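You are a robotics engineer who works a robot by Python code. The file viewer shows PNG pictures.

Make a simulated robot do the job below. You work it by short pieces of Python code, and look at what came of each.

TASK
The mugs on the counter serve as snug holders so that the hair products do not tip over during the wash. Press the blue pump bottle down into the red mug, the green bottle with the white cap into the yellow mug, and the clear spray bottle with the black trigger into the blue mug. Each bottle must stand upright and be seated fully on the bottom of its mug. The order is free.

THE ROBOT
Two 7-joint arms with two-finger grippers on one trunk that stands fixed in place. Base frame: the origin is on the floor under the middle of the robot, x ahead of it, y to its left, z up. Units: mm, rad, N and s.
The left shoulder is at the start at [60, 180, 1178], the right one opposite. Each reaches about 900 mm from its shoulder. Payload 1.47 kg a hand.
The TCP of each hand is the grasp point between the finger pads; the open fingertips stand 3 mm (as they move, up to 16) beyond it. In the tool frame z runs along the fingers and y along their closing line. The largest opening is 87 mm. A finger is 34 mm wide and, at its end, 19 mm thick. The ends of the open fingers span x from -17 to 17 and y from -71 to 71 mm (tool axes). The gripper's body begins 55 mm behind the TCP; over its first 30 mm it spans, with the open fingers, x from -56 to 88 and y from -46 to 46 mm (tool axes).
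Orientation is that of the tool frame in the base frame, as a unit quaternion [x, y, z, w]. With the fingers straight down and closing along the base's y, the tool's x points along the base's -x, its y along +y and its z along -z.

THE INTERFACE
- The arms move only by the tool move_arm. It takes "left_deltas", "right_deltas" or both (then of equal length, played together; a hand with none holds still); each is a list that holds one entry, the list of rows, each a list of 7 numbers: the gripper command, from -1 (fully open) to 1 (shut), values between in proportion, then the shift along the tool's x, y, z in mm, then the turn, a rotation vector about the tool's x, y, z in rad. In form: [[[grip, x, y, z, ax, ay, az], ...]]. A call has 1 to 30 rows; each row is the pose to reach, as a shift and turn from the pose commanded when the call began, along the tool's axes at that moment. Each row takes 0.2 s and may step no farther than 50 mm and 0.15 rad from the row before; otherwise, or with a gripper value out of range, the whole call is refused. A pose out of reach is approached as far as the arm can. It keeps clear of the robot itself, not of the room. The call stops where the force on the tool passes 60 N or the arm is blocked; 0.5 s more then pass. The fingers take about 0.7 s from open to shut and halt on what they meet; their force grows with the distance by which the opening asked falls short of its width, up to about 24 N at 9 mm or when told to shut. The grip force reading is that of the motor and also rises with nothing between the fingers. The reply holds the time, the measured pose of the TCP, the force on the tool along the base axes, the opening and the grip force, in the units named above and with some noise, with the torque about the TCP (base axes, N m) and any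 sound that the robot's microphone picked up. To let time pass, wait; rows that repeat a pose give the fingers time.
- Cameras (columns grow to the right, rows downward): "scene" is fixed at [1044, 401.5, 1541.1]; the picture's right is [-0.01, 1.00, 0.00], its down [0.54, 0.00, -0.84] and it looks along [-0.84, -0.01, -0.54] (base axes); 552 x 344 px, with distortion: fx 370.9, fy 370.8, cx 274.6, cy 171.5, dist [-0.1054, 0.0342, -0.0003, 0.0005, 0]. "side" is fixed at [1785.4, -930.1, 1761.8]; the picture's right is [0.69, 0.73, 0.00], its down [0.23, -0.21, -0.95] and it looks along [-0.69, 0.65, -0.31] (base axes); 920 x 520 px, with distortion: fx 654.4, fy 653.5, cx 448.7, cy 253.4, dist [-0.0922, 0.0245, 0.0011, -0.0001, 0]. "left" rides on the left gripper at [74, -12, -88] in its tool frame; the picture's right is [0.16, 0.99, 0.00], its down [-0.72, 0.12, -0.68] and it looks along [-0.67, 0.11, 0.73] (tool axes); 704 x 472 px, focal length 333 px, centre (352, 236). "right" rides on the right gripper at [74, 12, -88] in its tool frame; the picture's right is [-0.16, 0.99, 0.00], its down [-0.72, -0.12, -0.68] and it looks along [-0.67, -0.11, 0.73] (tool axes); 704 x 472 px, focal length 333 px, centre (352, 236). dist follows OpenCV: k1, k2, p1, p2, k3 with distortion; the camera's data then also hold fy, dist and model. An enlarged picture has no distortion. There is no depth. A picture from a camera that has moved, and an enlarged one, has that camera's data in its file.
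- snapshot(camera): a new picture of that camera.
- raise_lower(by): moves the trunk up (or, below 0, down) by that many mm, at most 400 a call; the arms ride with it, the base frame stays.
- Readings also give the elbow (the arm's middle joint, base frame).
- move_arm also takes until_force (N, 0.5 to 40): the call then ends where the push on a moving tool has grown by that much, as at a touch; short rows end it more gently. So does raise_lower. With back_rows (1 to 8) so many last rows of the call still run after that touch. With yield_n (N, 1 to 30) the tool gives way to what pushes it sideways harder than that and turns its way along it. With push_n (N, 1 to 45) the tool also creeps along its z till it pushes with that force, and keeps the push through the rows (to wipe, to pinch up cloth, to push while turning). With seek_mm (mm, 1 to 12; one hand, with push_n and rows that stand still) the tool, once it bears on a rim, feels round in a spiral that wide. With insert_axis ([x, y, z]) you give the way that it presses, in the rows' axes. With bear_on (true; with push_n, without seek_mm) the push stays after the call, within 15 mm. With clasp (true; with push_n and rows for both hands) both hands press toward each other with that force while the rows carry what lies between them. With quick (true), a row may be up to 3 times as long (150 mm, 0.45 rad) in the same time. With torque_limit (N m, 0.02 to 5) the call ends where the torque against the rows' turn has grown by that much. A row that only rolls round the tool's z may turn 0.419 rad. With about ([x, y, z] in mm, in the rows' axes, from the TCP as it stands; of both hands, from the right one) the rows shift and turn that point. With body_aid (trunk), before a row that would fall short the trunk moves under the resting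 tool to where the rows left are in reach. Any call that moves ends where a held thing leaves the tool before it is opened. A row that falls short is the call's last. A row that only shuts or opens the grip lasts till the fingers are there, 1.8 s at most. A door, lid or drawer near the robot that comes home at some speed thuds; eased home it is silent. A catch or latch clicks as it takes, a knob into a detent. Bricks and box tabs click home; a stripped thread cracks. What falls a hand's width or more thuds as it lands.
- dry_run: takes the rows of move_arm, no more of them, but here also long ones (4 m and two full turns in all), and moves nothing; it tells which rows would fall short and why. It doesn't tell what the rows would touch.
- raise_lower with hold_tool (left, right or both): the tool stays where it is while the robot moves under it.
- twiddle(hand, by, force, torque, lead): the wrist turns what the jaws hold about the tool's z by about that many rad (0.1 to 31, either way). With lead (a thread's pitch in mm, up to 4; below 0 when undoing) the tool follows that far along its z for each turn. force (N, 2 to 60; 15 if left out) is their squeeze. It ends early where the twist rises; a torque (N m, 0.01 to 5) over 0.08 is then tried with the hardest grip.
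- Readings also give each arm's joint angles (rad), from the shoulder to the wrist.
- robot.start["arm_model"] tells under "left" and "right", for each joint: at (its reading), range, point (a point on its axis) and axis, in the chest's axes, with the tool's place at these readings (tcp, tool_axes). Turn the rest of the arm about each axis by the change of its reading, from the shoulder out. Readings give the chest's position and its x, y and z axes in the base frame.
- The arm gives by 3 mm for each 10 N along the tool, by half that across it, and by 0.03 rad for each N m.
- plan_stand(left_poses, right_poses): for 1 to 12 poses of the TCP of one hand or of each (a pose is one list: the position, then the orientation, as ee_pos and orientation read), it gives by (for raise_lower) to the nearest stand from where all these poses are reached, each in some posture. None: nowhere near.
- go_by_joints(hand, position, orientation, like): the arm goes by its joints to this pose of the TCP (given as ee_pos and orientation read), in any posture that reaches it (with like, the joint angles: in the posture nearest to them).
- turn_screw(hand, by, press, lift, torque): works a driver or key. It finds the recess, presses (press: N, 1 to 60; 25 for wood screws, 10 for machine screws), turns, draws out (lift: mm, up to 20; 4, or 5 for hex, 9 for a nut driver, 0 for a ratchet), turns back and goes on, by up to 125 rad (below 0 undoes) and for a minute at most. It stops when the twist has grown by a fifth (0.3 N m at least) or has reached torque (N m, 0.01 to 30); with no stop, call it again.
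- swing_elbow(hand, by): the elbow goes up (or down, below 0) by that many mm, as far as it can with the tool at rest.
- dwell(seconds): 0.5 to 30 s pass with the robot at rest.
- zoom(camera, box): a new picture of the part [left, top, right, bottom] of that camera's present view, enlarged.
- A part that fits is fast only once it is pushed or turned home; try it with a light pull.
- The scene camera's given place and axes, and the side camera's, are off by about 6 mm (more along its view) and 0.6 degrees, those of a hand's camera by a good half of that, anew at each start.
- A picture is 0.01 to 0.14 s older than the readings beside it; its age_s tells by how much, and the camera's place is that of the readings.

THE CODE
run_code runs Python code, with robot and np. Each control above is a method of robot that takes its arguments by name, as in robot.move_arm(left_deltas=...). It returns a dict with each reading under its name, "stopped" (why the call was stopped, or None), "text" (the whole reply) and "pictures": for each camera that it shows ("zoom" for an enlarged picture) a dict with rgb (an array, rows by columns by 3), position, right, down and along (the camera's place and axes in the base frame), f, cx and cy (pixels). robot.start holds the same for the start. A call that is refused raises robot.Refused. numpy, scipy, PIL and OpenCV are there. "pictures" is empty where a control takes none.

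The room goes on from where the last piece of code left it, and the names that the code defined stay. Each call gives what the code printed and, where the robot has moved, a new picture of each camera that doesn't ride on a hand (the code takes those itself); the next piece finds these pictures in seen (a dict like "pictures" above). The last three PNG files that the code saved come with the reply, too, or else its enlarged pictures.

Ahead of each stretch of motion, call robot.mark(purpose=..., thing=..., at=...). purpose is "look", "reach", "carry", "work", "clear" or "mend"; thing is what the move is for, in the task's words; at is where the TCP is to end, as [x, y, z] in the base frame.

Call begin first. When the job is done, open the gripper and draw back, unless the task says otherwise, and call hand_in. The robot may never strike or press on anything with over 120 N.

Request:
begin()

```text
The code runs in /workdir/runs/start0.
time: 0.0
left_ee_pos: [185.8, 561.4, 1152.1]
left_orientation: [0.0, 1.0, 0.0, 0.0]
left_ft_force: [0.8, -0.5, 0.3]
left_ft_torque: [0.02, 0.01, 0.01]
left_width: 86.7
left_gripper_force: 0.0
left_joint angles: [1.155, -0.108, -0.016, 2.025, -0.173, 0.908, -1.086]
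left_elbow: [59.0, 303.3, 1522.7]
right_ee_pos: [499.9, 48.8, 1188.7]
right_orientation: [0.001, 1.0, 0.0, 0.001]
right_ft_force: [1.2, 0.2, 1.0]
right_ft_torque: [0.0, 0.0, 0.0]
right_width: 86.9
right_gripper_force: 0.1
right_joint angles: [-0.627, 0.59, -0.075, 1.621, -0.279, 1.136, 0.705]
right_elbow: [249.9, -151.1, 1489.6]
trunk travel left (down, up): [-177.0, 53.0]
chest position: [28.7, 1.0, 1178.4]
chest axes: [[1.0, 0.0, 0.0], [0.0, 1.0, 0.0], [0.0, 0.0, 1.0]]
at 0 s; pictures: scene, side
```

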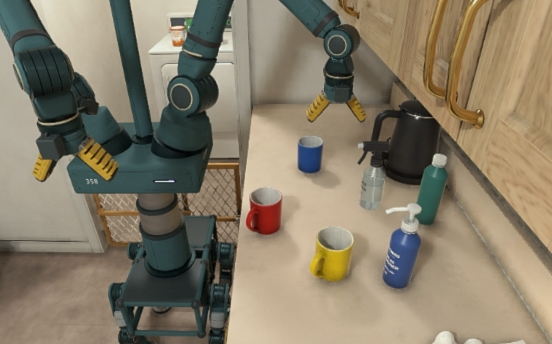

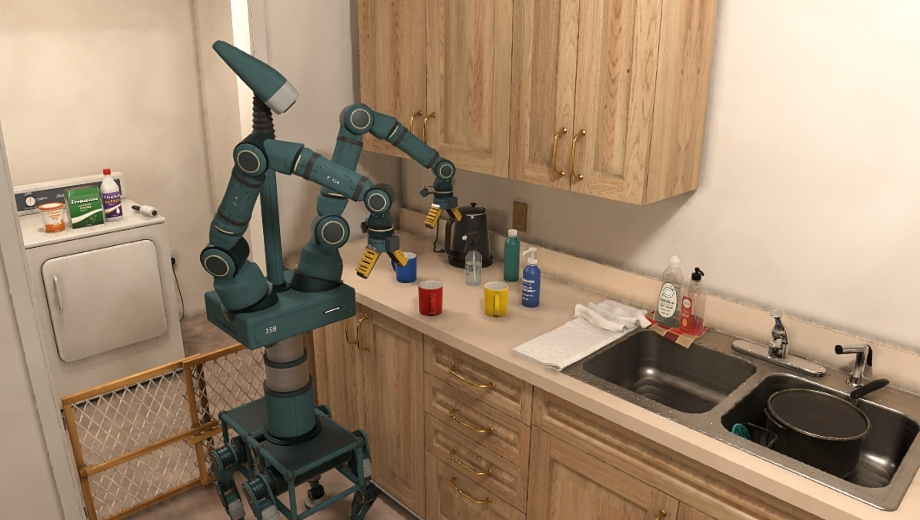

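```python
import json
from PIL import Image
print(robot.start.keys())
print(robot.start['arm_model'])
for k,p in robot.start['pictures'].items():
    print(k,{a:b for a,b in p.items() if a!='rgb'})
z1=robot.zoom(camera='scene',box=[230,110,460,300])
z2=robot.zoom(camera='side',box=[380,200,560,330])
for z in (z1,z2):
    p=z['pictures']['zoom']; print(p['rgb'].shape,{a:b for a,b in p.items() if a!='rgb'})
```

```text
dict_keys(['stopped', 'text', 'time', 'left_ee_pos', 'left_orientation', 'left_ft_force', 'left_ft_torque', 'left_width', 'left_gripper_force', 'left_joint angles', 'left_elbow', 'right_ee_pos', 'right_orientation', 'right_ft_force', 'right_ft_torque', 'right_width', 'right_gripper_force', 'right_joint angles', 'right_elbow', 'trunk travel left (down, up)', 'chest position', 'chest axes', 'pictures', 'arm_model'])
{'left': {'at': [1.15541, -0.10769, -0.01571, 2.02388, -0.17244, 0.90775, -1.08629], 'range': [[-2.25147, 2.25147], [-1.46608, 2.05949], [-2.56563, 2.56563], [0.03491, 2.56563], [-2.86234, 2.86234], [-2.00713, 2.00713], [-3.00197, 3.00197]], 'point': [[30.0, 122.9, -155.6], [30.0, 179.7, 0.0], [25.3, 206.8, 105.7], [28.7, 303.8, 344.2], [73.1, 402.0, 307.2], [156.9, 561.4, 166.6], [156.9, 561.5, 96.6]], 'axis': [[0.0, 0.3429, 0.9394], [-0.915, 0.3791, -0.1384], [0.0434, -0.2486, -0.9677], [-0.9211, 0.3651, -0.1351], [-0.3668, -0.6978, 0.6153], [-0.8851, 0.4654, 0.0003], [0.0001, -0.0004, 1.0]], 'slides': [False, False, False, False, False, False, False], 'tcp': [156.8, 561.5, -25.8], 'tool_axes': [[-1.0, -0.0004, 0.0001], [-0.0004, 1.0, 0.0004], [-0.0001, 0.0004, -1.0]]}, 'right': {'at': [-0.62727, 0.59062, -0.07453, 1.62176, -0.2796, 1.13673, 0.70564], 'range': [[-2.25147, 2.25147], [-1.46608, 2.05949], [-2.56563, 2.56563], [0.03491, 2.56563], [-2.86234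, 2.86234], [-2.00713, 2.00713], [-3.00197, 3.00197]], 'point': [[30.0, -122.9, -155.6], [30.0, -179.7, 0.0], [79.2, -177.3, 97.5], [220.9, -149.5, 310.7], [313.4, -84.3, 298.2], [471.2, 50.2, 202.1], [471.2, 50.2, 132.1]], 'axis': [[0.0, 0.3429, -0.9394], [-0.5869, 0.7606, 0.2776], [0.4509, 0.0222, 0.8923], [-0.5351, 0.8068, 0.2503], [0.6905, 0.5885, -0.4206], [-0.6486, 0.7611, 0.0], [0.0, 0.0, -1.0]], 'slides': [False, False, False, False, False, False, False], 'tcp': [471.2, 50.2, 9.7], 'tool_axes': [[-1.0, -0.0001, 0.0], [-0.0001, 1.0, 0.0], [0.0, 0.0, -1.0]]}}
scene {'position': array([1044. ,  401.5, 1541.1]), 'right': array([-0.0067,  1.    ,  0.    ]), 'down': array([ 0.5378,  0.0036, -0.8431]), 'along': array([-0.843 , -0.0057, -0.5378]), 'f': 370.9, 'cx': 274.6, 'cy': 171.5, 'fy': 370.8, 'dist': array([-0.1054,  0.0342, -0.0003,  0.0005,  0.    ]), 'model': 'radial', 'age_s': 0.115}
right {'position': array([ 426.3,   62. , 1273.7]), 'right': array([0.1601, 0.9872, 0.0011]), 'down': array([ 0.723 , -0.1179,  0.6807]), 'along': array([ 0.6721, -0.1082, -0.7325]), 'f': 333.2, 'cx': 352.0, 'cy': 236.0, 'age_s': 0.113}
left {'position': array([ 112.4,  549.9, 1240.1]), 'right': array([-0.1582,  0.9874, -0.0021]), 'down': array([0.7241, 0.1174, 0.6796]), 'along': array([ 0.6713,  0.106 , -0.7336]), 'f': 333.2, 'cx': 352.0, 'cy': 236.0, 'age_s': 0.104}
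side {'position': array([1785.4, -930.1, 1761.8]), 'right': array([0.6875, 0.7261, 0.    ]), 'down': array([ 0.2252, -0.2132, -0.9507]), 'along': array([-0.6904,  0.6537, -0.3101]), 'f': 654.4, 'cx': 448.7, 'cy': 253.4, 'fy': 653.5, 'dist': array([-0.0922,  0.0245,  0.0011, -0.0001,  0.    ]), 'model': 'radial', 'age_s': 0.112}
(347, 552, 3) {'position': array([1044. ,  401.5, 1541.1]), 'right': array([-0.0067,  1.    ,  0.    ]), 'down': array([ 0.5378,  0.0036, -0.8431]), 'along': array([-0.843 , -0.0057, -0.5378]), 'f': 653.7, 'cx': 146.3, 'cy': 111.4, 'age_s': 0.115}
(518, 920, 3) {'position': array([1785.4, -930.1, 1761.8]), 'right': array([0.6875, 0.7261, 0.    ]), 'down': array([ 0.2252, -0.2132, -0.9507]), 'along': array([-0.6904,  0.6537, -0.3101]), 'f': 2591.2, 'cx': 375.0, 'cy': 212.6, 'age_s': 0.112}
at 0 s; pictures: 002_zoom.png, 003_zoom.png
```

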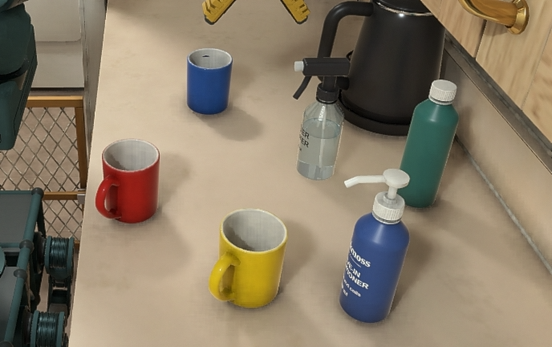

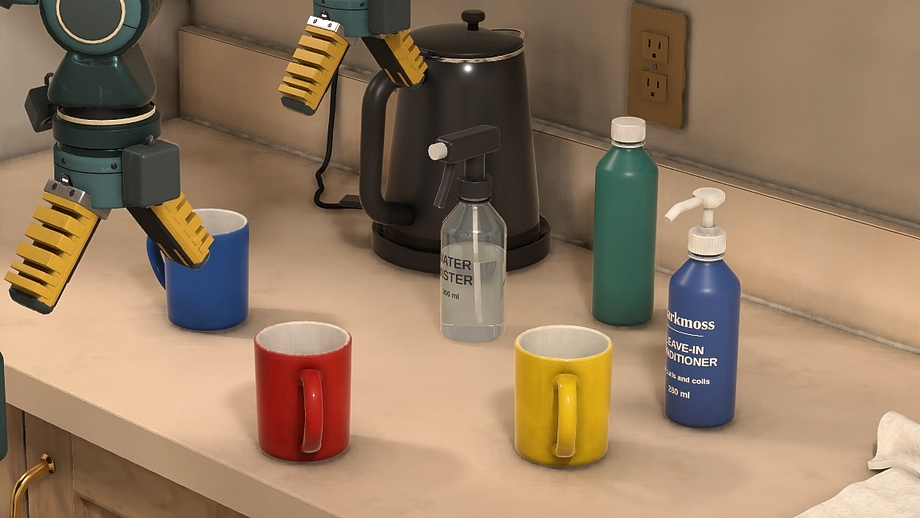

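```python
import cv2, os
def save(p,name,scale=1):
    im=Image.fromarray(p['rgb'] if isinstance(p,dict) else p)
    if scale!=1: im=im.resize((int(im.width*scale),int(im.height*scale)),Image.LANCZOS)
    im.save(name)
L0=robot.snapshot(camera='left')['pictures']['left']
R0=robot.snapshot(camera='right')['pictures']['right']
save(L0,'L0.png',1.5); save(R0,'R0.png')
```

```text
at 0 s; pictures: L0.png, R0.png
```

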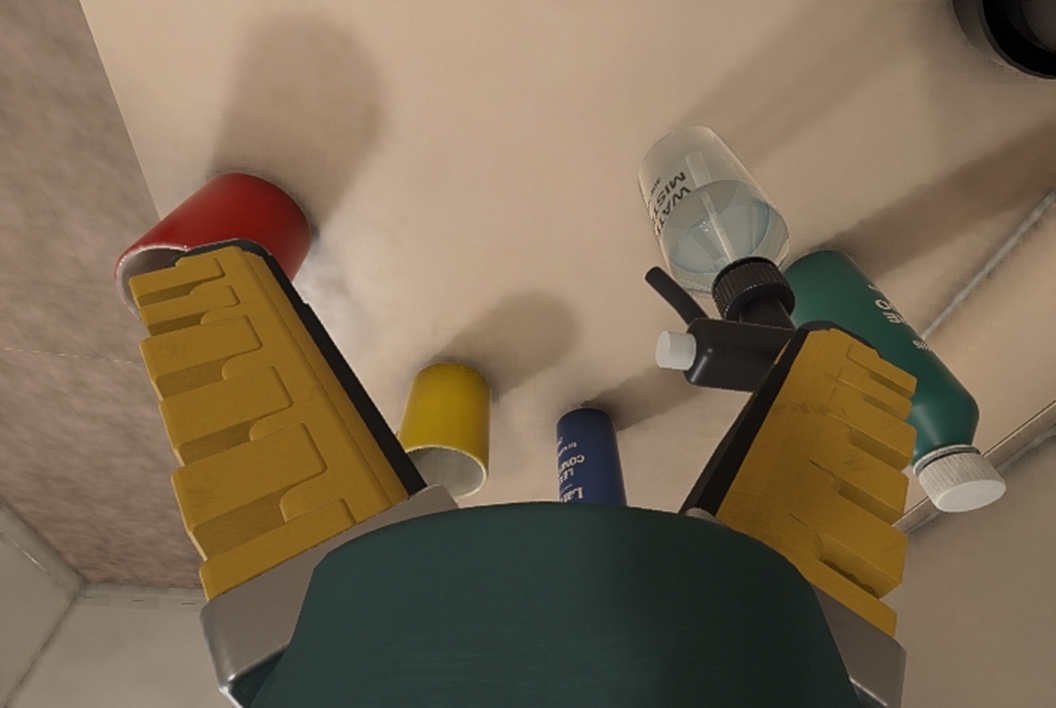

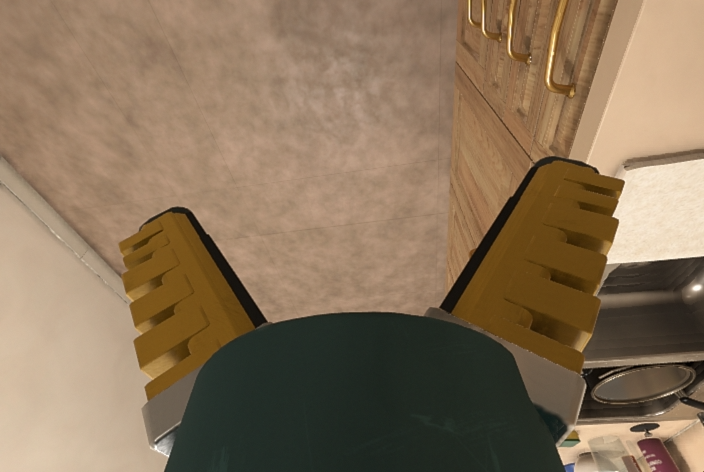

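```python
def ray(p,u,v):
    if 'dist' in p:
        K=np.array([[p['f'],0,p['cx']],[0,p['fy'],p['cy']],[0,0,1]])
        x,y=cv2.undistortPoints(np.array([[[u,v]]],float),K,np.array(p['dist']))[0,0]
    else:
        x=(u-p['cx'])/p['f']; y=(v-p['cy'])/p['f']
    d=p['along']+x*p['right']+y*p['down']
    return np.array(p['position'],float),d/np.linalg.norm(d)
def proj(p,X):
    X=np.atleast_2d(np.array(X,float))-p['position']
    c=np.stack([X@p['right'],X@p['down'],X@p['along']],1)
    x=c[:,0]/c[:,2];y=c[:,1]/c[:,2]
    if 'dist' in p:
        k1,k2,p1,p2,k3=p['dist']; r2=x*x+y*y
        s=1+k1*r2+k2*r2*r2
        xd=x*s+2*p1*x*y+p2*(r2+2*x*x); yd=y*s+p1*(r2+2*y*y)+2*p2*x*y
        return np.stack([xd*p['f']+p['cx'],yd*p['fy']+p['cy']],1)
    return np.stack([x*p['f']+p['cx'],y*p['f']+p['cy']],1)
def tri(obs):
    A=np.zeros((3,3));b=np.zeros(3);rs=[]
    for p,u,v in obs:
        o,d=ray(p,u,v);M=np.eye(3)-np.outer(d,d);A+=M;b+=M@o;rs.append((o,d))
    X=np.linalg.solve(A,b)
    return X,[round(float(np.linalg.norm(np.cross(X-o,d))),1) for o,d in rs]
def onz(p,u,v,z):
    o,d=ray(p,u,v);return o+d*(z-o[2])/d[2]
def Z(cam,box):
    return robot.zoom(camera=cam,box=box)['pictures']['zoom']
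SC=robot.start['pictures']['scene'];SD=robot.start['pictures']['side']
sd1=Z('side',[385,235,500,325]); sd2=Z('side',[455,220,565,322])
sc1=Z('scene',[235,175,365,285])
for n,p in (('sd1',sd1),('sd2',sd2),('sc1',sc1)):
    print(n,p['rgb'].shape,p['f'],p['cx'],p['cy'])
save(sd1,'sd1.png');save(sd2,'sd2.png');save(sc1,'sc1.png',2)
```

```text
sd1 (518, 920, 3) 3751.2 495.5 105.7
sd2 (518, 920, 3) 3303.1 149.2 169.4
sc1 (347, 552, 3) 1148.9 195.8 -10.8
at 0 s; pictures: sd1.png, sd2.png, sc1.png
```

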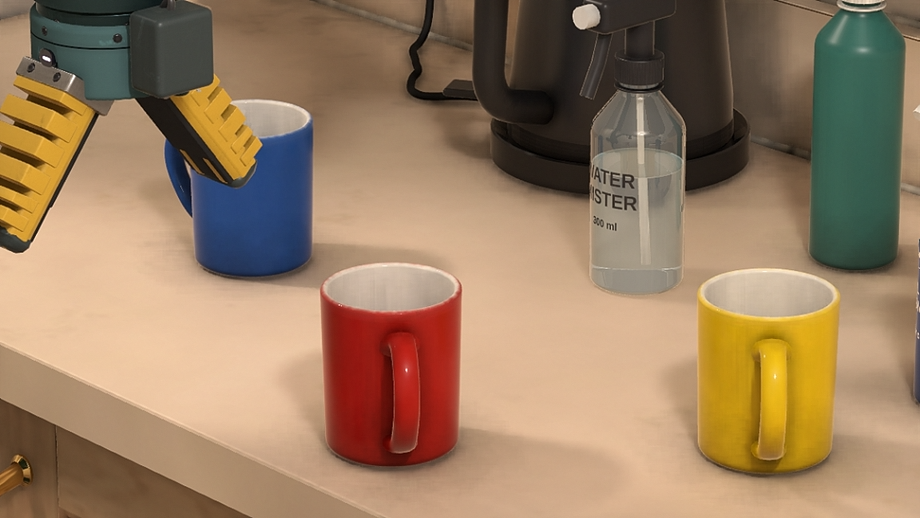

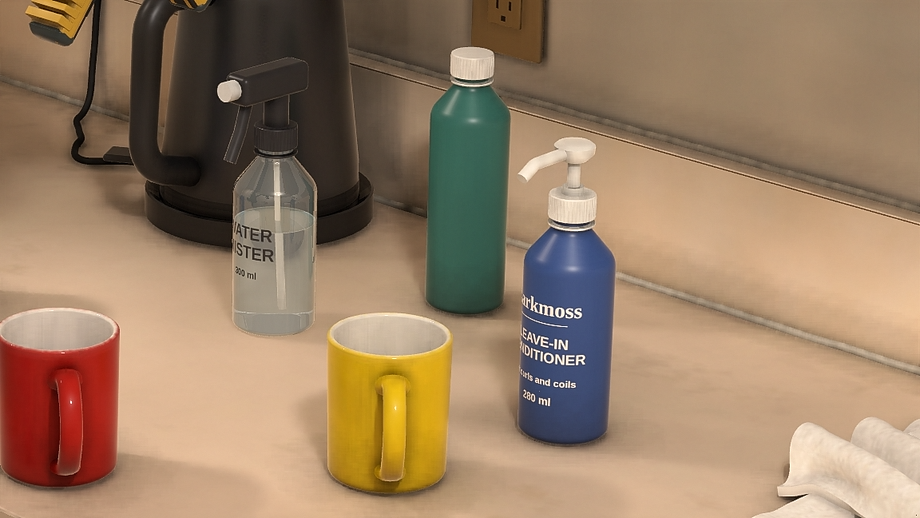

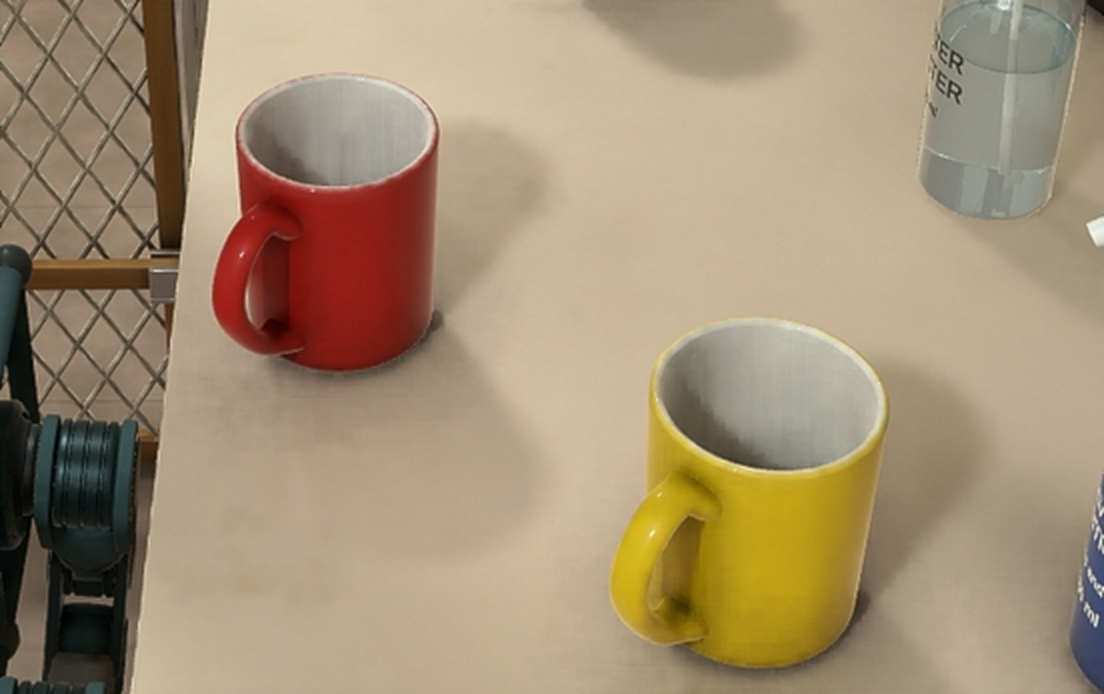

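```python
sc2=Z('scene',[285,125,400,215]); sc3=Z('scene',[370,195,460,295]); sc4=Z('scene',[350,135,460,230])
for n,p in (('sc2',sc2),('sc3',sc3),('sc4',sc4)):
    print(n,p['rgb'].shape,p['f'],p['cx'],p['cy']); save(p,n+'.png',2)
print('red rim',tri([(sd1,391,287),(sc1,338/2,131/2)]))
print('yel rim',tri([(sd1,769,293),(sc1,769/2,395/2)]))
```

```text
sc2 (347, 552, 3) 1409.8 14.7 178.8
sc3 (347, 552, 3) 1231.2 -202.4 -78.6
sc4 (347, 552, 3) 1316.8 -196.7 132.8
red rim (array([ 323.71940974,  375.38180546, 1014.21808944]), [2.5, 2.5])
yel rim (array([ 473.46501483,  522.6780056 , 1014.81419597]), [1.1, 1.1])
at 0 s; pictures: sc2.png, sc3.png, sc4.png
```

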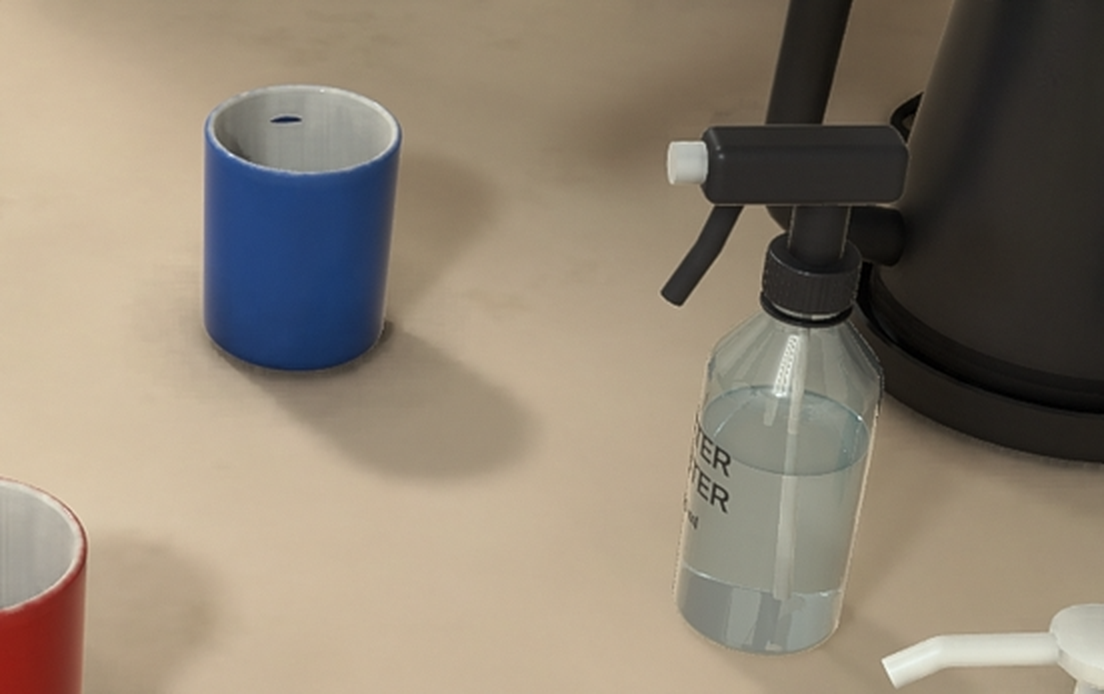

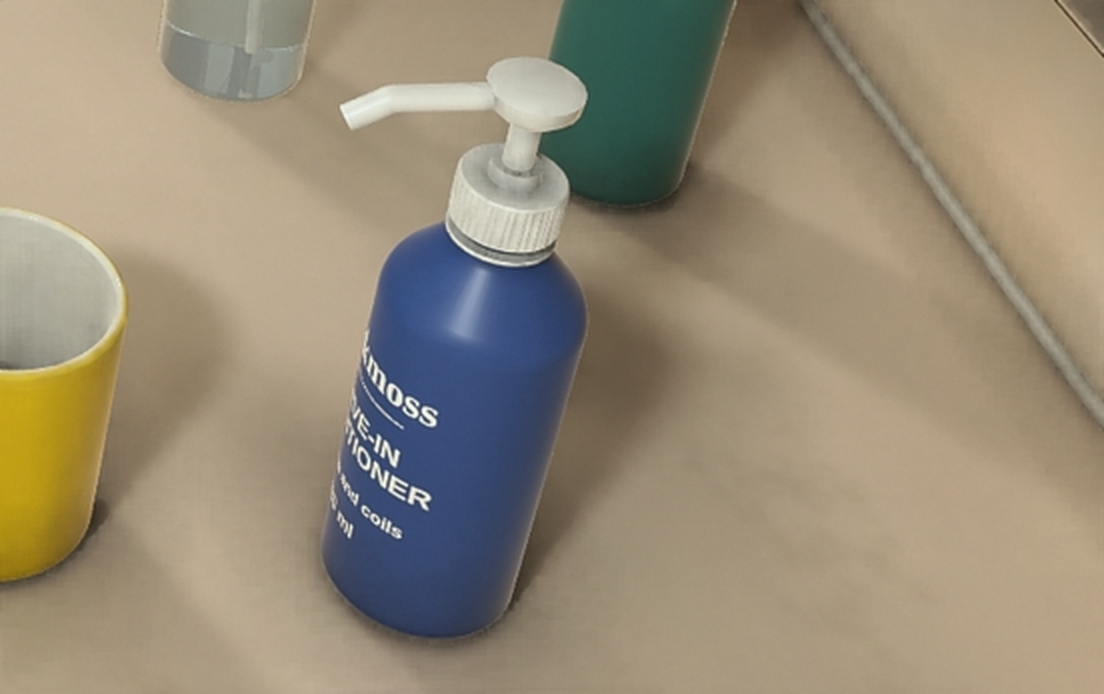

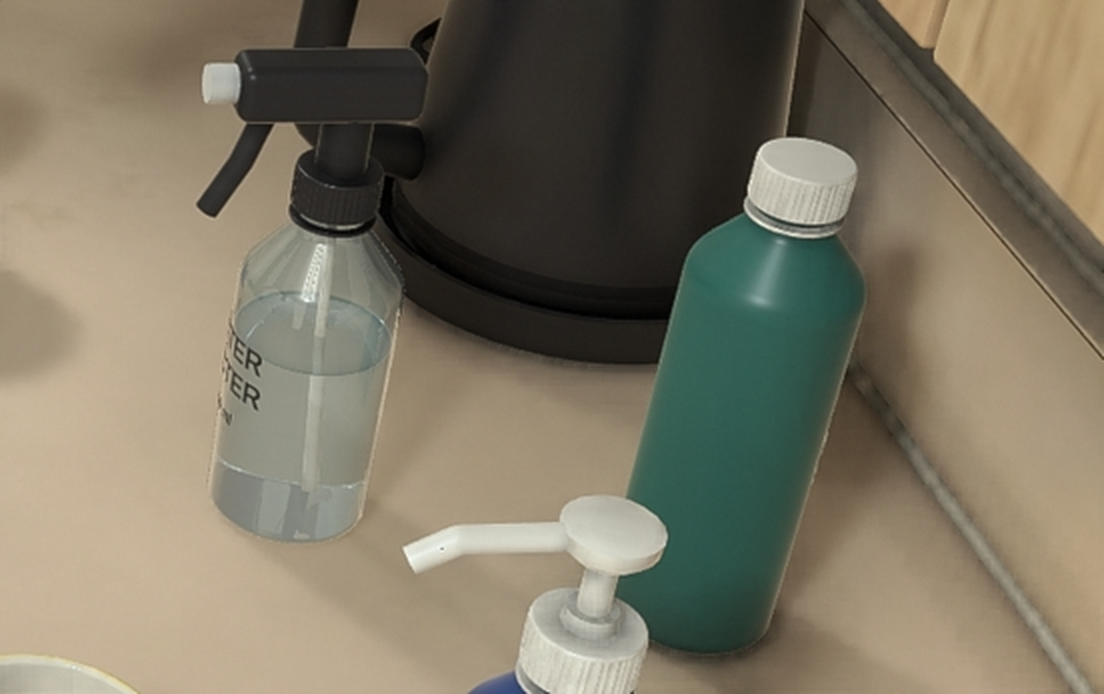

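```python
np.set_printoptions(precision=1,suppress=True)
def T(n,obs):
    X,r=tri(obs);print(n,X,r);return X
T('green cap top',[(sd2,472.5,52),(sc4,808/2,160/2)])
T('green cap top 3',[(sd2,472.5,52),(sc4,808/2,160/2),(L0,970/1.5,494/1.5)])
T('green cap top L+sd',[(sd2,472.5,52),(L0,970/1.5,494/1.5)])
T('pump top',[(sd2,575,143),(sc3,538/2,87/2)])
T('nozzle tip',[(sd2,225,92),(sc2,671/2,163/2)])
T('nozzle tip3',[(sd2,225,92),(sc2,671/2,163/2),(L0,661/1.5,349/1.5)])
T('blue rim',[(sd1,251,119),(sc2,303/2,129/2)])
T('spray collar',[(sd2,276,139),(sc2,811/2,280/2)])
T('pump collar top',[(sd2,573,193),(sc3,513/2,178/2)])
T('pump spout tip',[(sd2,523,179),(sc3,347/2,117/2)])
T('trigger tip',[(sd2,230,161),(sc2,673/2,298/2),(L0,655/1.5,273/1.5)])
def dia(p,X,px): return px*np.dot(np.array(X)-p['position'],p['along'])/p['f']
print('red',dia(sd1,[324,375,1014],142),dia(sc1,[324,375,1014],203/2))
print('yel',dia(sd1,[473,523,1014],143),dia(sc1,[473,523,1014],238/2))
print('blue',dia(sd1,[60,500,1014],122))
print('green',dia(sd2,[300,765,1014],80),'pump',dia(sd2,[500,655,1014],91),'spray',dia(sd2,[240,645,1000],83))
```

```text
green cap top [ 310.2  782.1 1115.4] [0.5, 0.5]
green cap top 3 [ 293.2  795.7 1107.1] [4.5, 4.9, 2.0]
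green cap top L+sd [ 293.6  800.1 1107.2] [1.7, 1.7]
pump top [ 506.8  657.2 1120.4] [0.6, 0.6]
nozzle tip [ 243.8  602.2 1107.5] [1.6, 1.6]
nozzle tip3 [ 228.9  613.1 1101.3] [2.9, 7.6, 5.3]
blue rim [  49.1  503.1 1017.8] [2.7, 2.7]
spray collar [ 242.3  654.2 1062.5] [1.1, 1.1]
pump collar top [ 506.3  657.3 1086.8] [0.1, 0.1]
pump spout tip [ 505.6  607.3 1107.7] [0.2, 0.2]
trigger tip [ 228.3  620.2 1049.4] [2.4, 7.7, 5.7]
red 79.26695026124973 78.67910274610496
yel 79.5917906349968 79.14704915136215
blue 76.68793128065687
green 57.291630528897095 pump 59.38411362356575 spray 58.61892174926583
at 0 s; pictures: none, as the robot has not moved
```

```python
gL_sc=Z('scene',[290,68,382,126]); gR_sc=Z('scene',[25,120,125,190])
gL_sd=Z('side',[400,150,490,236]); gR_sd=Z('side',[335,200,425,286])
def side_by(ps,name,s=1):
    a=np.concatenate([p['rgb'] for p in ps],0);save(a,name,s)
side_by([gL_sc,gR_sc],'g_sc.png',2);save(gL_sd,'gL_sd.png',1.5);save(gR_sd,'gR_sd.png',1.5)
for p,X in ((gL_sc,'left'),(gR_sc,'right'),(gL_sd,'left'),(gR_sd,'right')):
    print(proj(p,robot.start[X+'_ee_pos']),p['f'])
```

```text
[[297.3 303.8]] 2156.8
[[313.4 263.5]] 1752.6
[[453.  451.4]] 3914.2
[[474.9 428.7]] 3918.2
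at 0 s; pictures: g_sc.png, gL_sd.png, gR_sd.png
```

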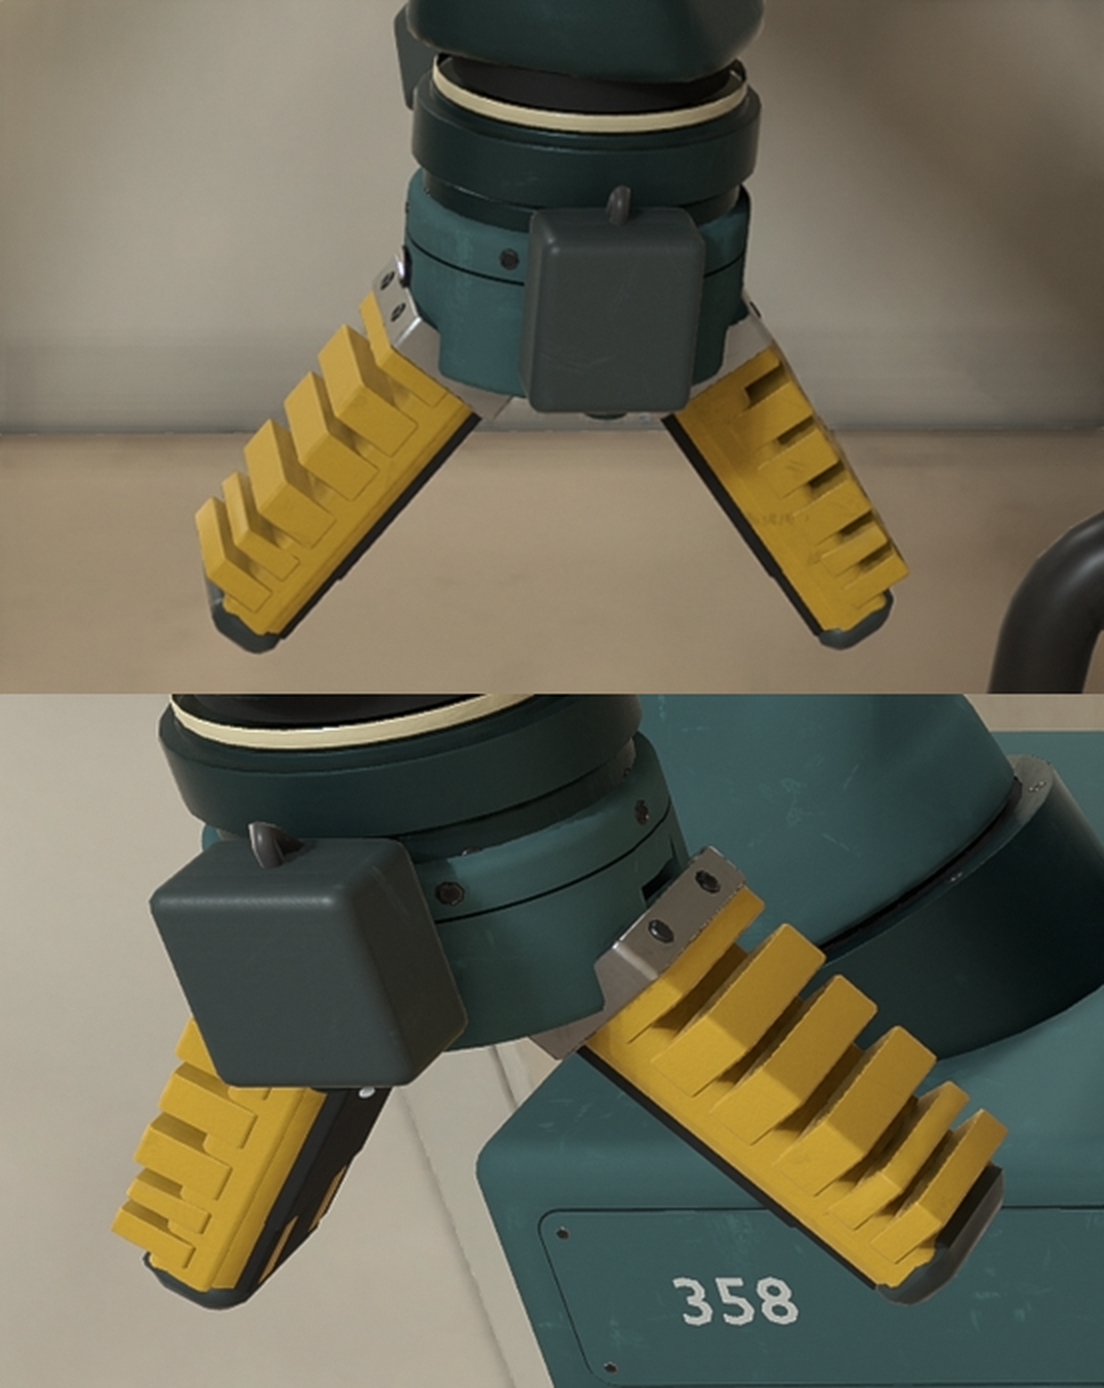

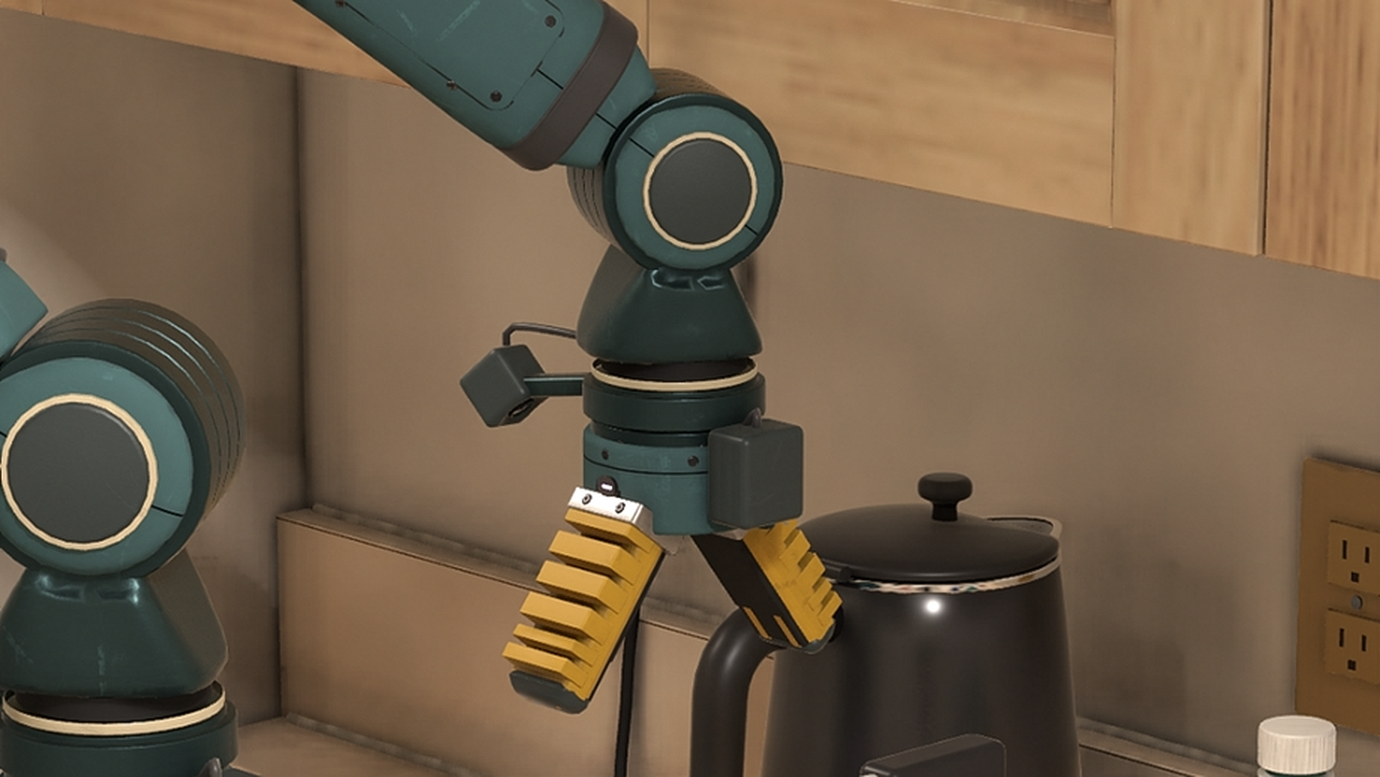

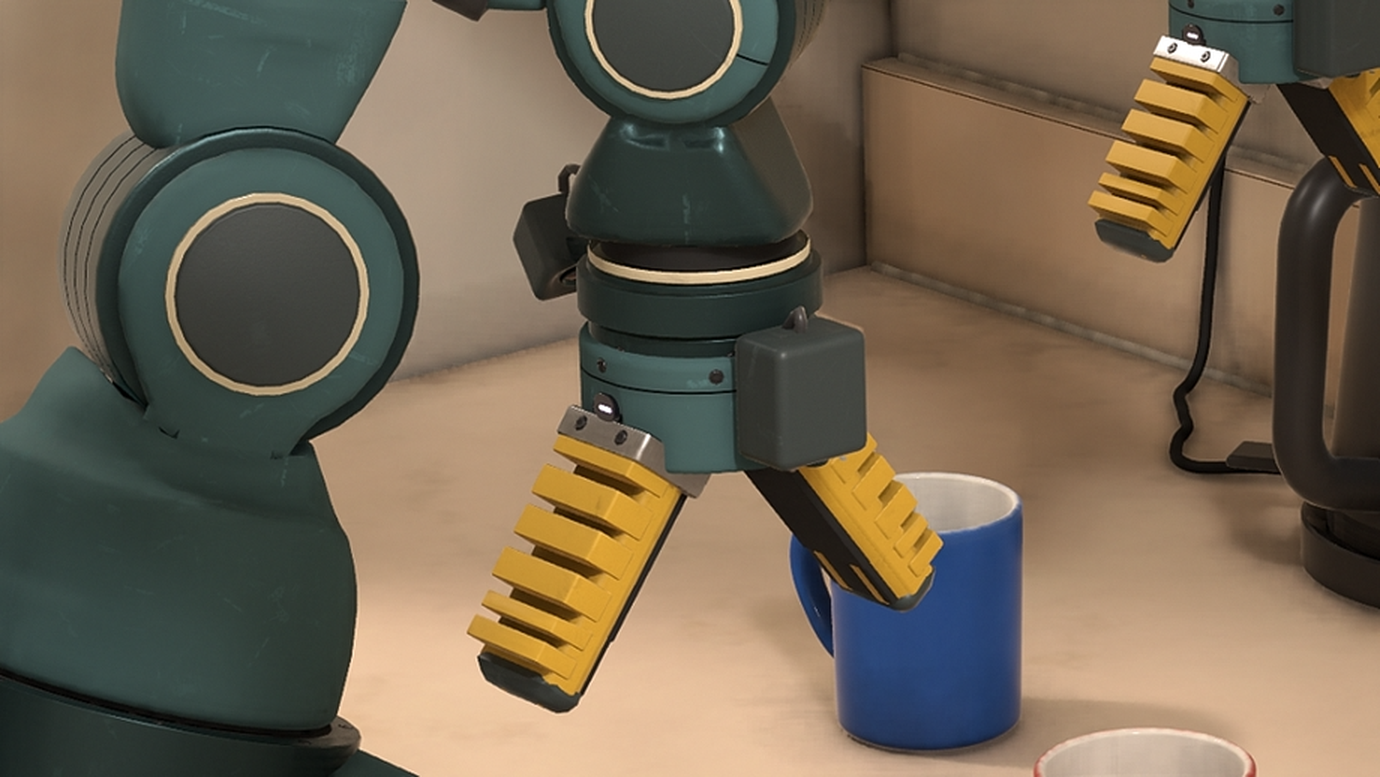

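```python
from scipy.spatial.transform import Rotation as Rot
from scipy.optimize import least_squares
S=robot.start
def pose(r,h='left'): return np.array(r[h+'_ee_pos'],float),Rot.from_quat(r[h+'_orientation']).as_matrix()
pL,RL=pose(S,'left');pR,RR=pose(S,'right')
chest=np.array(S['chest position'])
AM=S['arm_model']
def corr(p,c):
    q=dict(p);R=Rot.from_rotvec(c[3:]).as_matrix()
    q['position']=p['position']+c[:3]
    for k in('right','down','along'):q[k]=R@p[k]
    return q
# free points
pts={
'gcap':[('sd',sd2,472.5,52),('sc',sc4,404,80),('L',L0,970/1.5,494/1.5)],
'pump':[('sd',sd2,575,143),('sc',sc3,269,43.5)],
'noz':[('sd',sd2,225,92),('sc',sc2,335.5,81.5),('L',L0,661/1.5,349/1.5)],
'trig':[('sd',sd2,230,161),('sc',sc2,336.5,149),('L',L0,655/1.5,273/1.5)],
'blue':[('sd',sd1,251,119),('sc',sc2,151.5,64.5)],
'red':[('sd',sd1,391,287),('sc',sc1,169,65.5)],
'yel':[('sd',sd1,769,293),('sc',sc1,384.5,197.5),('L',L0,440/1.5,474/1.5)],
'spout':[('sd',sd2,523,179),('sc',sc3,173.5,58.5)],
}
names=list(pts)
def res(x,show=False):
    C={'sc':x[0:6],'sd':x[6:12],'L':x[12:18]}
    a,b,c,d,e,f,w,s=x[18:26]
    P=x[26:].reshape(-1,3)
    r=[]
    for k,(sp,sr) in {'sc':(5,.008),'sd':(5,.008),'L':(2.5,.004)}.items():
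        r+=list(C[k][:3]/sp)+list(C[k][3:]/sr)
    def add(k,p,u,v,X,sig=0.7,n=''):
        q=corr(p,C[k]);e=(proj(q,X)[0]-[u,v])*np.dot(X-q['position'],q['along'])/q['f']
        if show:print(n,k,e)
        r.extend(e/sig)
    for n,X in zip(names,P):
        for k,p,u,v in pts[n]: add(k,p,u,v,X,1.0,n)
    add('sc',gL_sc,509/2,259/2,pL+[a,-b,c]);add('sd',gL_sd,693/1.5,461/1.5,pL+[a,-b,c]);add('sd',gR_sd,716/1.5,376/1.5,pR+[a,-b,c]);add('sc',gR_sc,225,199/2,pR+[a,b,c])
    add('sd',gL_sd,605/1.5,455/1.5,pL+[0,-np.hypot(a,b),c]);add('sd',gR_sd,601/1.5,366/1.5,pR+[0,-np.hypot(a,b),c]);add('sc',gR_sc,642/2,118/2,pR+[0,np.hypot(a,b),c])
    add('sc',gL_sc,193,139.5,pL+[-d,-e,f]);add('sc',gL_sc,199,155.5,pL+[d,-e,f])
    add('sd',gL_sd,586/1.5,498/1.5,pL+[-d,-e,f]);add('sd',gL_sd,620/1.5,507/1.5,pL+[d,-e,f])
    add('sd',gR_sd,580/1.5,423/1.5,pR+[-d,-e,f]);add('sd',gR_sd,621/1.5,437/1.5,pR+[d,-e,f])
    add('sc',gR_sc,330,118,pR+[d,e,f]);add('sc',gR_sc,354,94,pR+[-d,e,f])
    add('sd',gL_sd,700/1.5,190/1.5,pL+[0,0,192.4]-w*np.array(AM['left']['axis'][5]),n='wristL')
    add('sd',gL_sd,80/1.5,472/1.5,pR+[0,0,192.4]-w*np.array(AM['right']['axis'][5]),n='wristR')
    add('sd',gR_sd,267/1.5,294/1.5,chest+AM['left']['point'][1]-s*np.array(AM['left']['axis'][1]),1.5,n='shL')
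    return np.array(r)
x0=np.r_[np.zeros(18),30,17,85,8,40,68,40,60,np.concatenate([tri([o[1:] for o in pts[n]])[0] for n in names])]
sol=least_squares(res,x0,x_scale='jac');x=sol.x;res(x,True)
np.set_printoptions(precision=3);print(x[:18].reshape(3,6),x[18:26]);np.set_printoptions(precision=1)
CAL={'scene':x[0:6],'side':x[6:12],'L':x[12:18]}
for n,X in zip(names,x[26:].reshape(-1,3)):print(n,X)
cb1=Z('scene',[320,0,552,200]);cb2=Z('side',[380,90,720,230])
save(cb1,'cb1.png',2);save(cb2,'cb2.png',1.5)
```

```text
gcap sd [-0.2  0.4]
gcap sc [-0.1  0.2]
gcap L [0.3 0.4]
pump sd [0.2 0.2]
pump sc [-0.1 -0.3]
noz sd [-0.1 -0. ]
noz sc [ 0.4 -0.1]
noz L [-0.3 -0.1]
trig sd [ 0.2 -0. ]
trig sc [ 0.4 -0.3]
trig L [-0.6 -0.3]
blue sd [0.1 0.2]
blue sc [-0.  -0.2]
red sd [0.2 0.3]
red sc [-0.1 -0.3]
yel sd [ 0.3 -0.1]
yel sc [-0.3 -0.1]
yel L [ 0.1 -0.1]
spout sd [-0.5 -0.6]
spout sc [0.2 0.7]
 sc [0.1 0.2]
 sd [ 0.4 -0.1]
 sd [0.3 0.2]
 sc [0.7 0.1]
 sd [ 0.1 -0.3]
 sd [ 0.1 -0. ]
 sc [-0.  -0.3]
 sc [0.1 0.1]
 sc [-0.2  0.1]
 sd [-0.1  0.1]
 sd [-0.2  0. ]
 sd [-0.2 -0.2]
 sd [-0.3  0. ]
 sc [-0.3  0.3]
 sc [-0.5 -0.1]
wristL sd [-0.1  0.3]
wristR sd [-0.2 -0.3]
shL sd [ 0.2 -0.3]
[[ 1.35   1.68  -0.358 -0.007  0.004 -0.013]
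 [-2.378 -2.878  4.514 -0.004 -0.001 -0.003]
 [-0.941 -3.441 -0.207 -0.     0.001 -0.001]] [30.735 19.138 89.984  9.456 37.842 71.497 35.778 48.943]
gcap [ 296.   800.7 1103.2]
pump [ 499.2  668.4 1111.4]
noz [ 230.2  616.3 1098.2]
trig [ 229.1  623.3 1046. ]
blue [  32.7  516.6 1008.3]
red [ 313.8  383.  1007.3]
yel [ 466.9  530.1 1007.3]
spout [ 498.5  617.1 1099.5]
at 0 s; pictures: cb1.png, cb2.png
```

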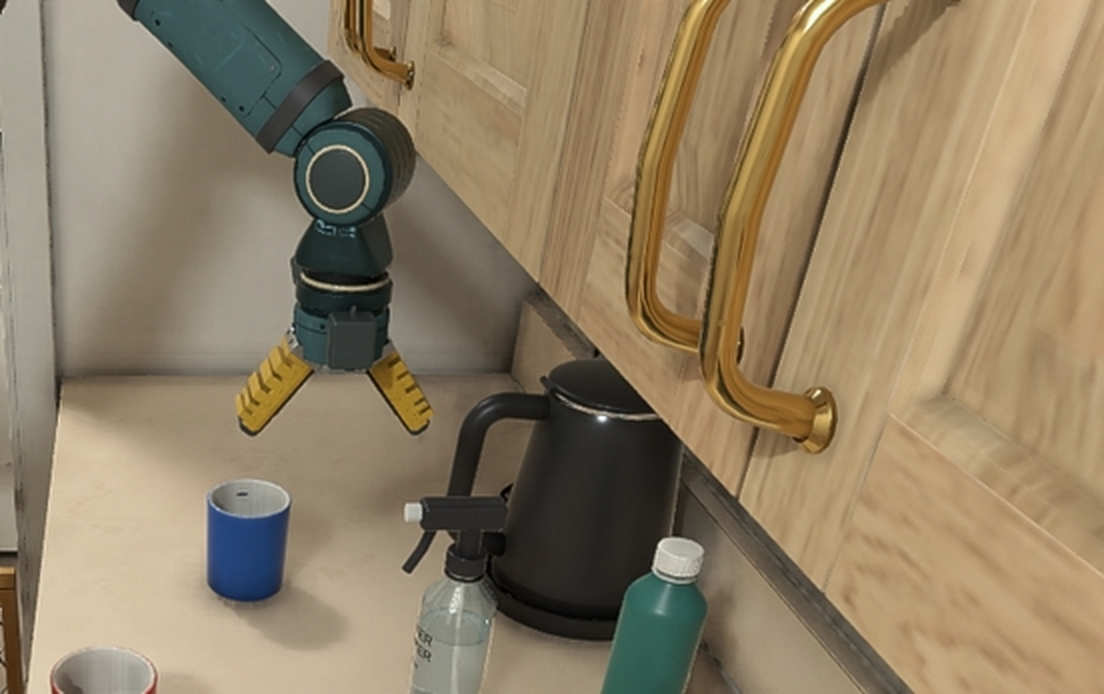

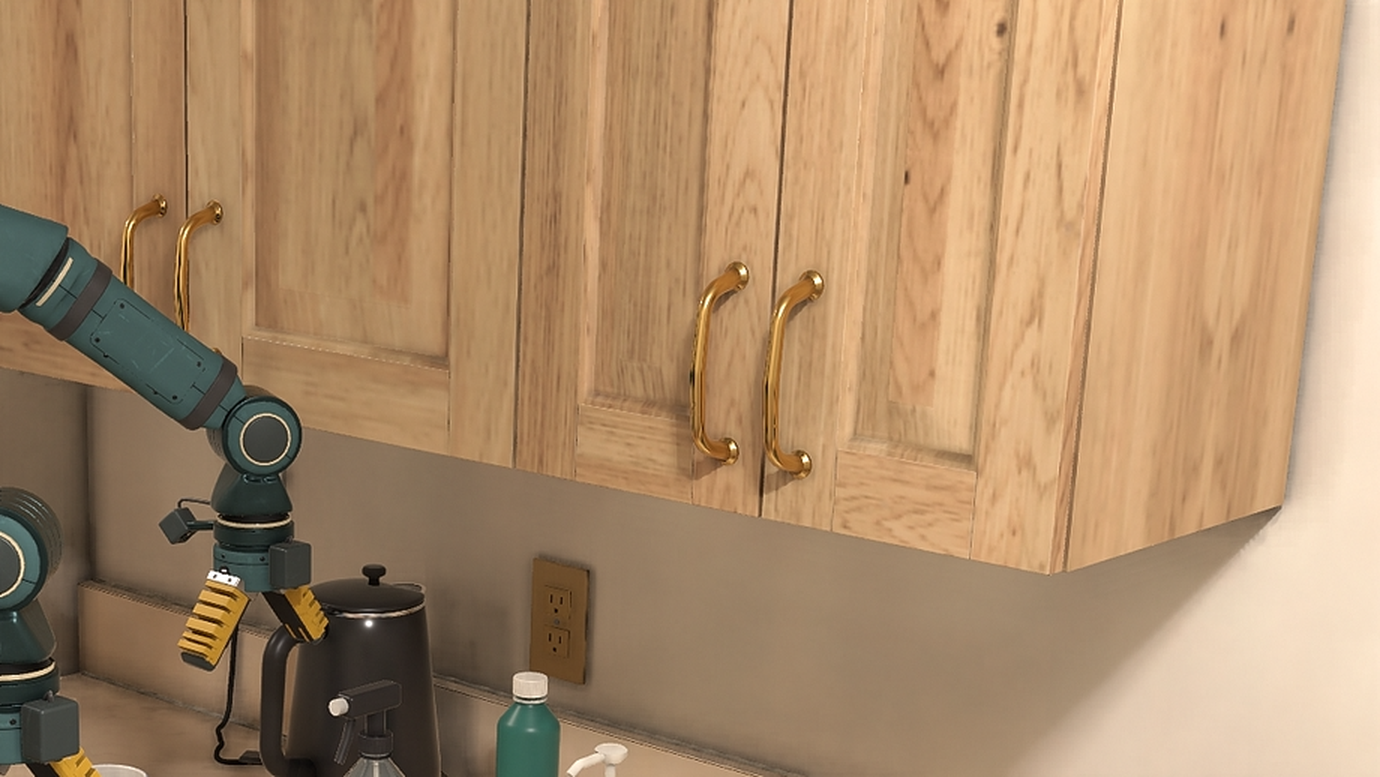

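```python
def cs(p): return corr(p,CAL['scene'])
def cd(p): return corr(p,CAL['side'])
L0c=corr(L0,CAL['L'])
T('cab door gap bottom',[(cs(cb1),738/2,499/2),(cd(cb2),759/1.5,516/1.5)])
T('cab handle base',[(cs(cb1),820/2,420/2),(cd(cb2),802/1.5,464/1.5)])
T('kettle knob',[(cs(cb1),612/2,350/2),(cd(cb2),374/1.5,570/1.5)])
def zon(p,u,v,xy):
    o,d=ray(p,u,v);t=np.dot(np.array(xy)-o[:2],d[:2])/np.dot(d[:2],d[:2]);return o+t*d
def front(p,xy,r):
    d=p['position'][:2]-np.array(xy);return np.array(xy)+r*d/np.linalg.norm(d)
sp=T('spray collar',[(cd(sd2),276.5,139),(cs(sc2),811/2,280/2)])
p=cd(sd1)
print('counter',zon(p,391,466,front(p,[313.8,383],36)),zon(p,765,473,front(p,[466.9,530.1],36)),zon(p,253,276,front(p,[32.7,516.6],36)))
p=cd(sd2)
for n,xy,pp in (('green',[296,800.7],[(465,313,27),(430,110,0),(510,113,0),(450,52,0),(495,54,0),(450,74,0),(426,295,0),(504,299,0)]),
   ('pump',[499.2,668.4],[(562,444,27),(524,258,0),(616,262,0),(549,193,0),(597,195,0),(548,216,0),(554,143,0),(596,145,0),(518,424,0),(607,428,0)]),
   ('spray',sp[:2],[(274,335,27),(234,187,0),(317,187,0),(255,126,0),(298,126,0),(255,146,0),(233,318,0),(314,319,0),(277,61,0),(277,92,0)])):
    print(n)
    for u,v,r in pp:
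        X=zon(p,u,v,front(p,xy,r));print('  ',u,v,X,round(np.linalg.norm(X[:2]-xy),1))
p=cs(sc2)
for u,v in((705,165),(908,165),(671,163)): 
    o,d=ray(p,u/2,v/2);print('head',o+d*(231-o[0])/d[0])
T('kettle handle top',[(cs(cb1),485/2,410/2),(cd(cb2),282/1.5,640/1.5)])
print('counter edge',onz(cs(SC),253,105,914),onz(cs(SC),228,343,914),'back',onz(cs(SC),500,262,914))
```

```text
cab door gap bottom [ 668.1  618.7 1340.3] [0.3, 0.3]
cab handle base [ 703.6  617.  1385.4] [0.7, 0.7]
kettle knob [  86.6  809.3 1167.6] [4.5, 4.5]
spray collar [ 229.8  668.5 1052.5] [0.2, 0.2]
counter [339.8 358.1 914. ] [490.8 503.2 913.5] [ 59.7 492.8 915.4]
green
   465 313 [313.8 780.4 914.2] 27.0
   430 110 [ 274.1  781.5 1059.4] 29.1
   510 113 [ 317.7  818.8 1058.8] 28.3
   450 52 [ 284.   790.2 1103.2] 15.9
   495 54 [ 308.3  811.1 1102.6] 16.2
   450 74 [ 284.3  790.5 1086.8] 15.5
   426 295 [274.6 781.8 917.2] 28.5
   504 299 [317.9 819.  916.1] 28.5
pump
   562 444 [515.5 646.8 912.3] 27.0
   524 258 [ 475.8  649.  1031.5] 30.4
   616 262 [ 522.4  686.4 1031.5] 29.4
   549 193 [ 487.   658.5 1077. ] 15.8
   597 195 [ 511.1  677.8 1077. ] 15.2
   548 216 [ 486.9  658.4 1061.2] 15.8
   554 143 [ 488.5  659.7 1111.2] 13.8
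   596 145 [ 509.6  676.6 1111. ] 13.2
   518 424 [475.7 649.  913.9] 30.4
   607 428 [521.6 685.8 914.2] 28.4
spray
   274 335 [248.4 649.  914. ] 27.0
   234 187 [ 208.7  647.5 1016.2] 29.8
   317 187 [ 251.   688.6 1016.9] 29.2
   255 126 [ 218.9  657.9 1061.9] 15.2
   298 126 [ 240.8  679.  1062.2] 15.2
   255 146 [ 219.  658. 1047.] 15.1
   233 318 [208.6 647.4 916.5] 29.9
   314 319 [250.5 688.1 916.5] 28.5
   277 61 [ 229.7  668.4 1109.9] 0.2
   277 92 [ 229.8  668.6 1087.1] 0.1
head [ 231.   627.  1097.7]
head [ 231.   693.8 1097. ]
head [ 231.   615.7 1098.6]
kettle handle top [  53.4  720.7 1104.3] [0.3, 0.3]
counter edge [-498.   312.7  914. ] [648.1 315.  914. ] back [459.8 929.1 914. ]
at 0 s; pictures: none, as the robot has not moved
```

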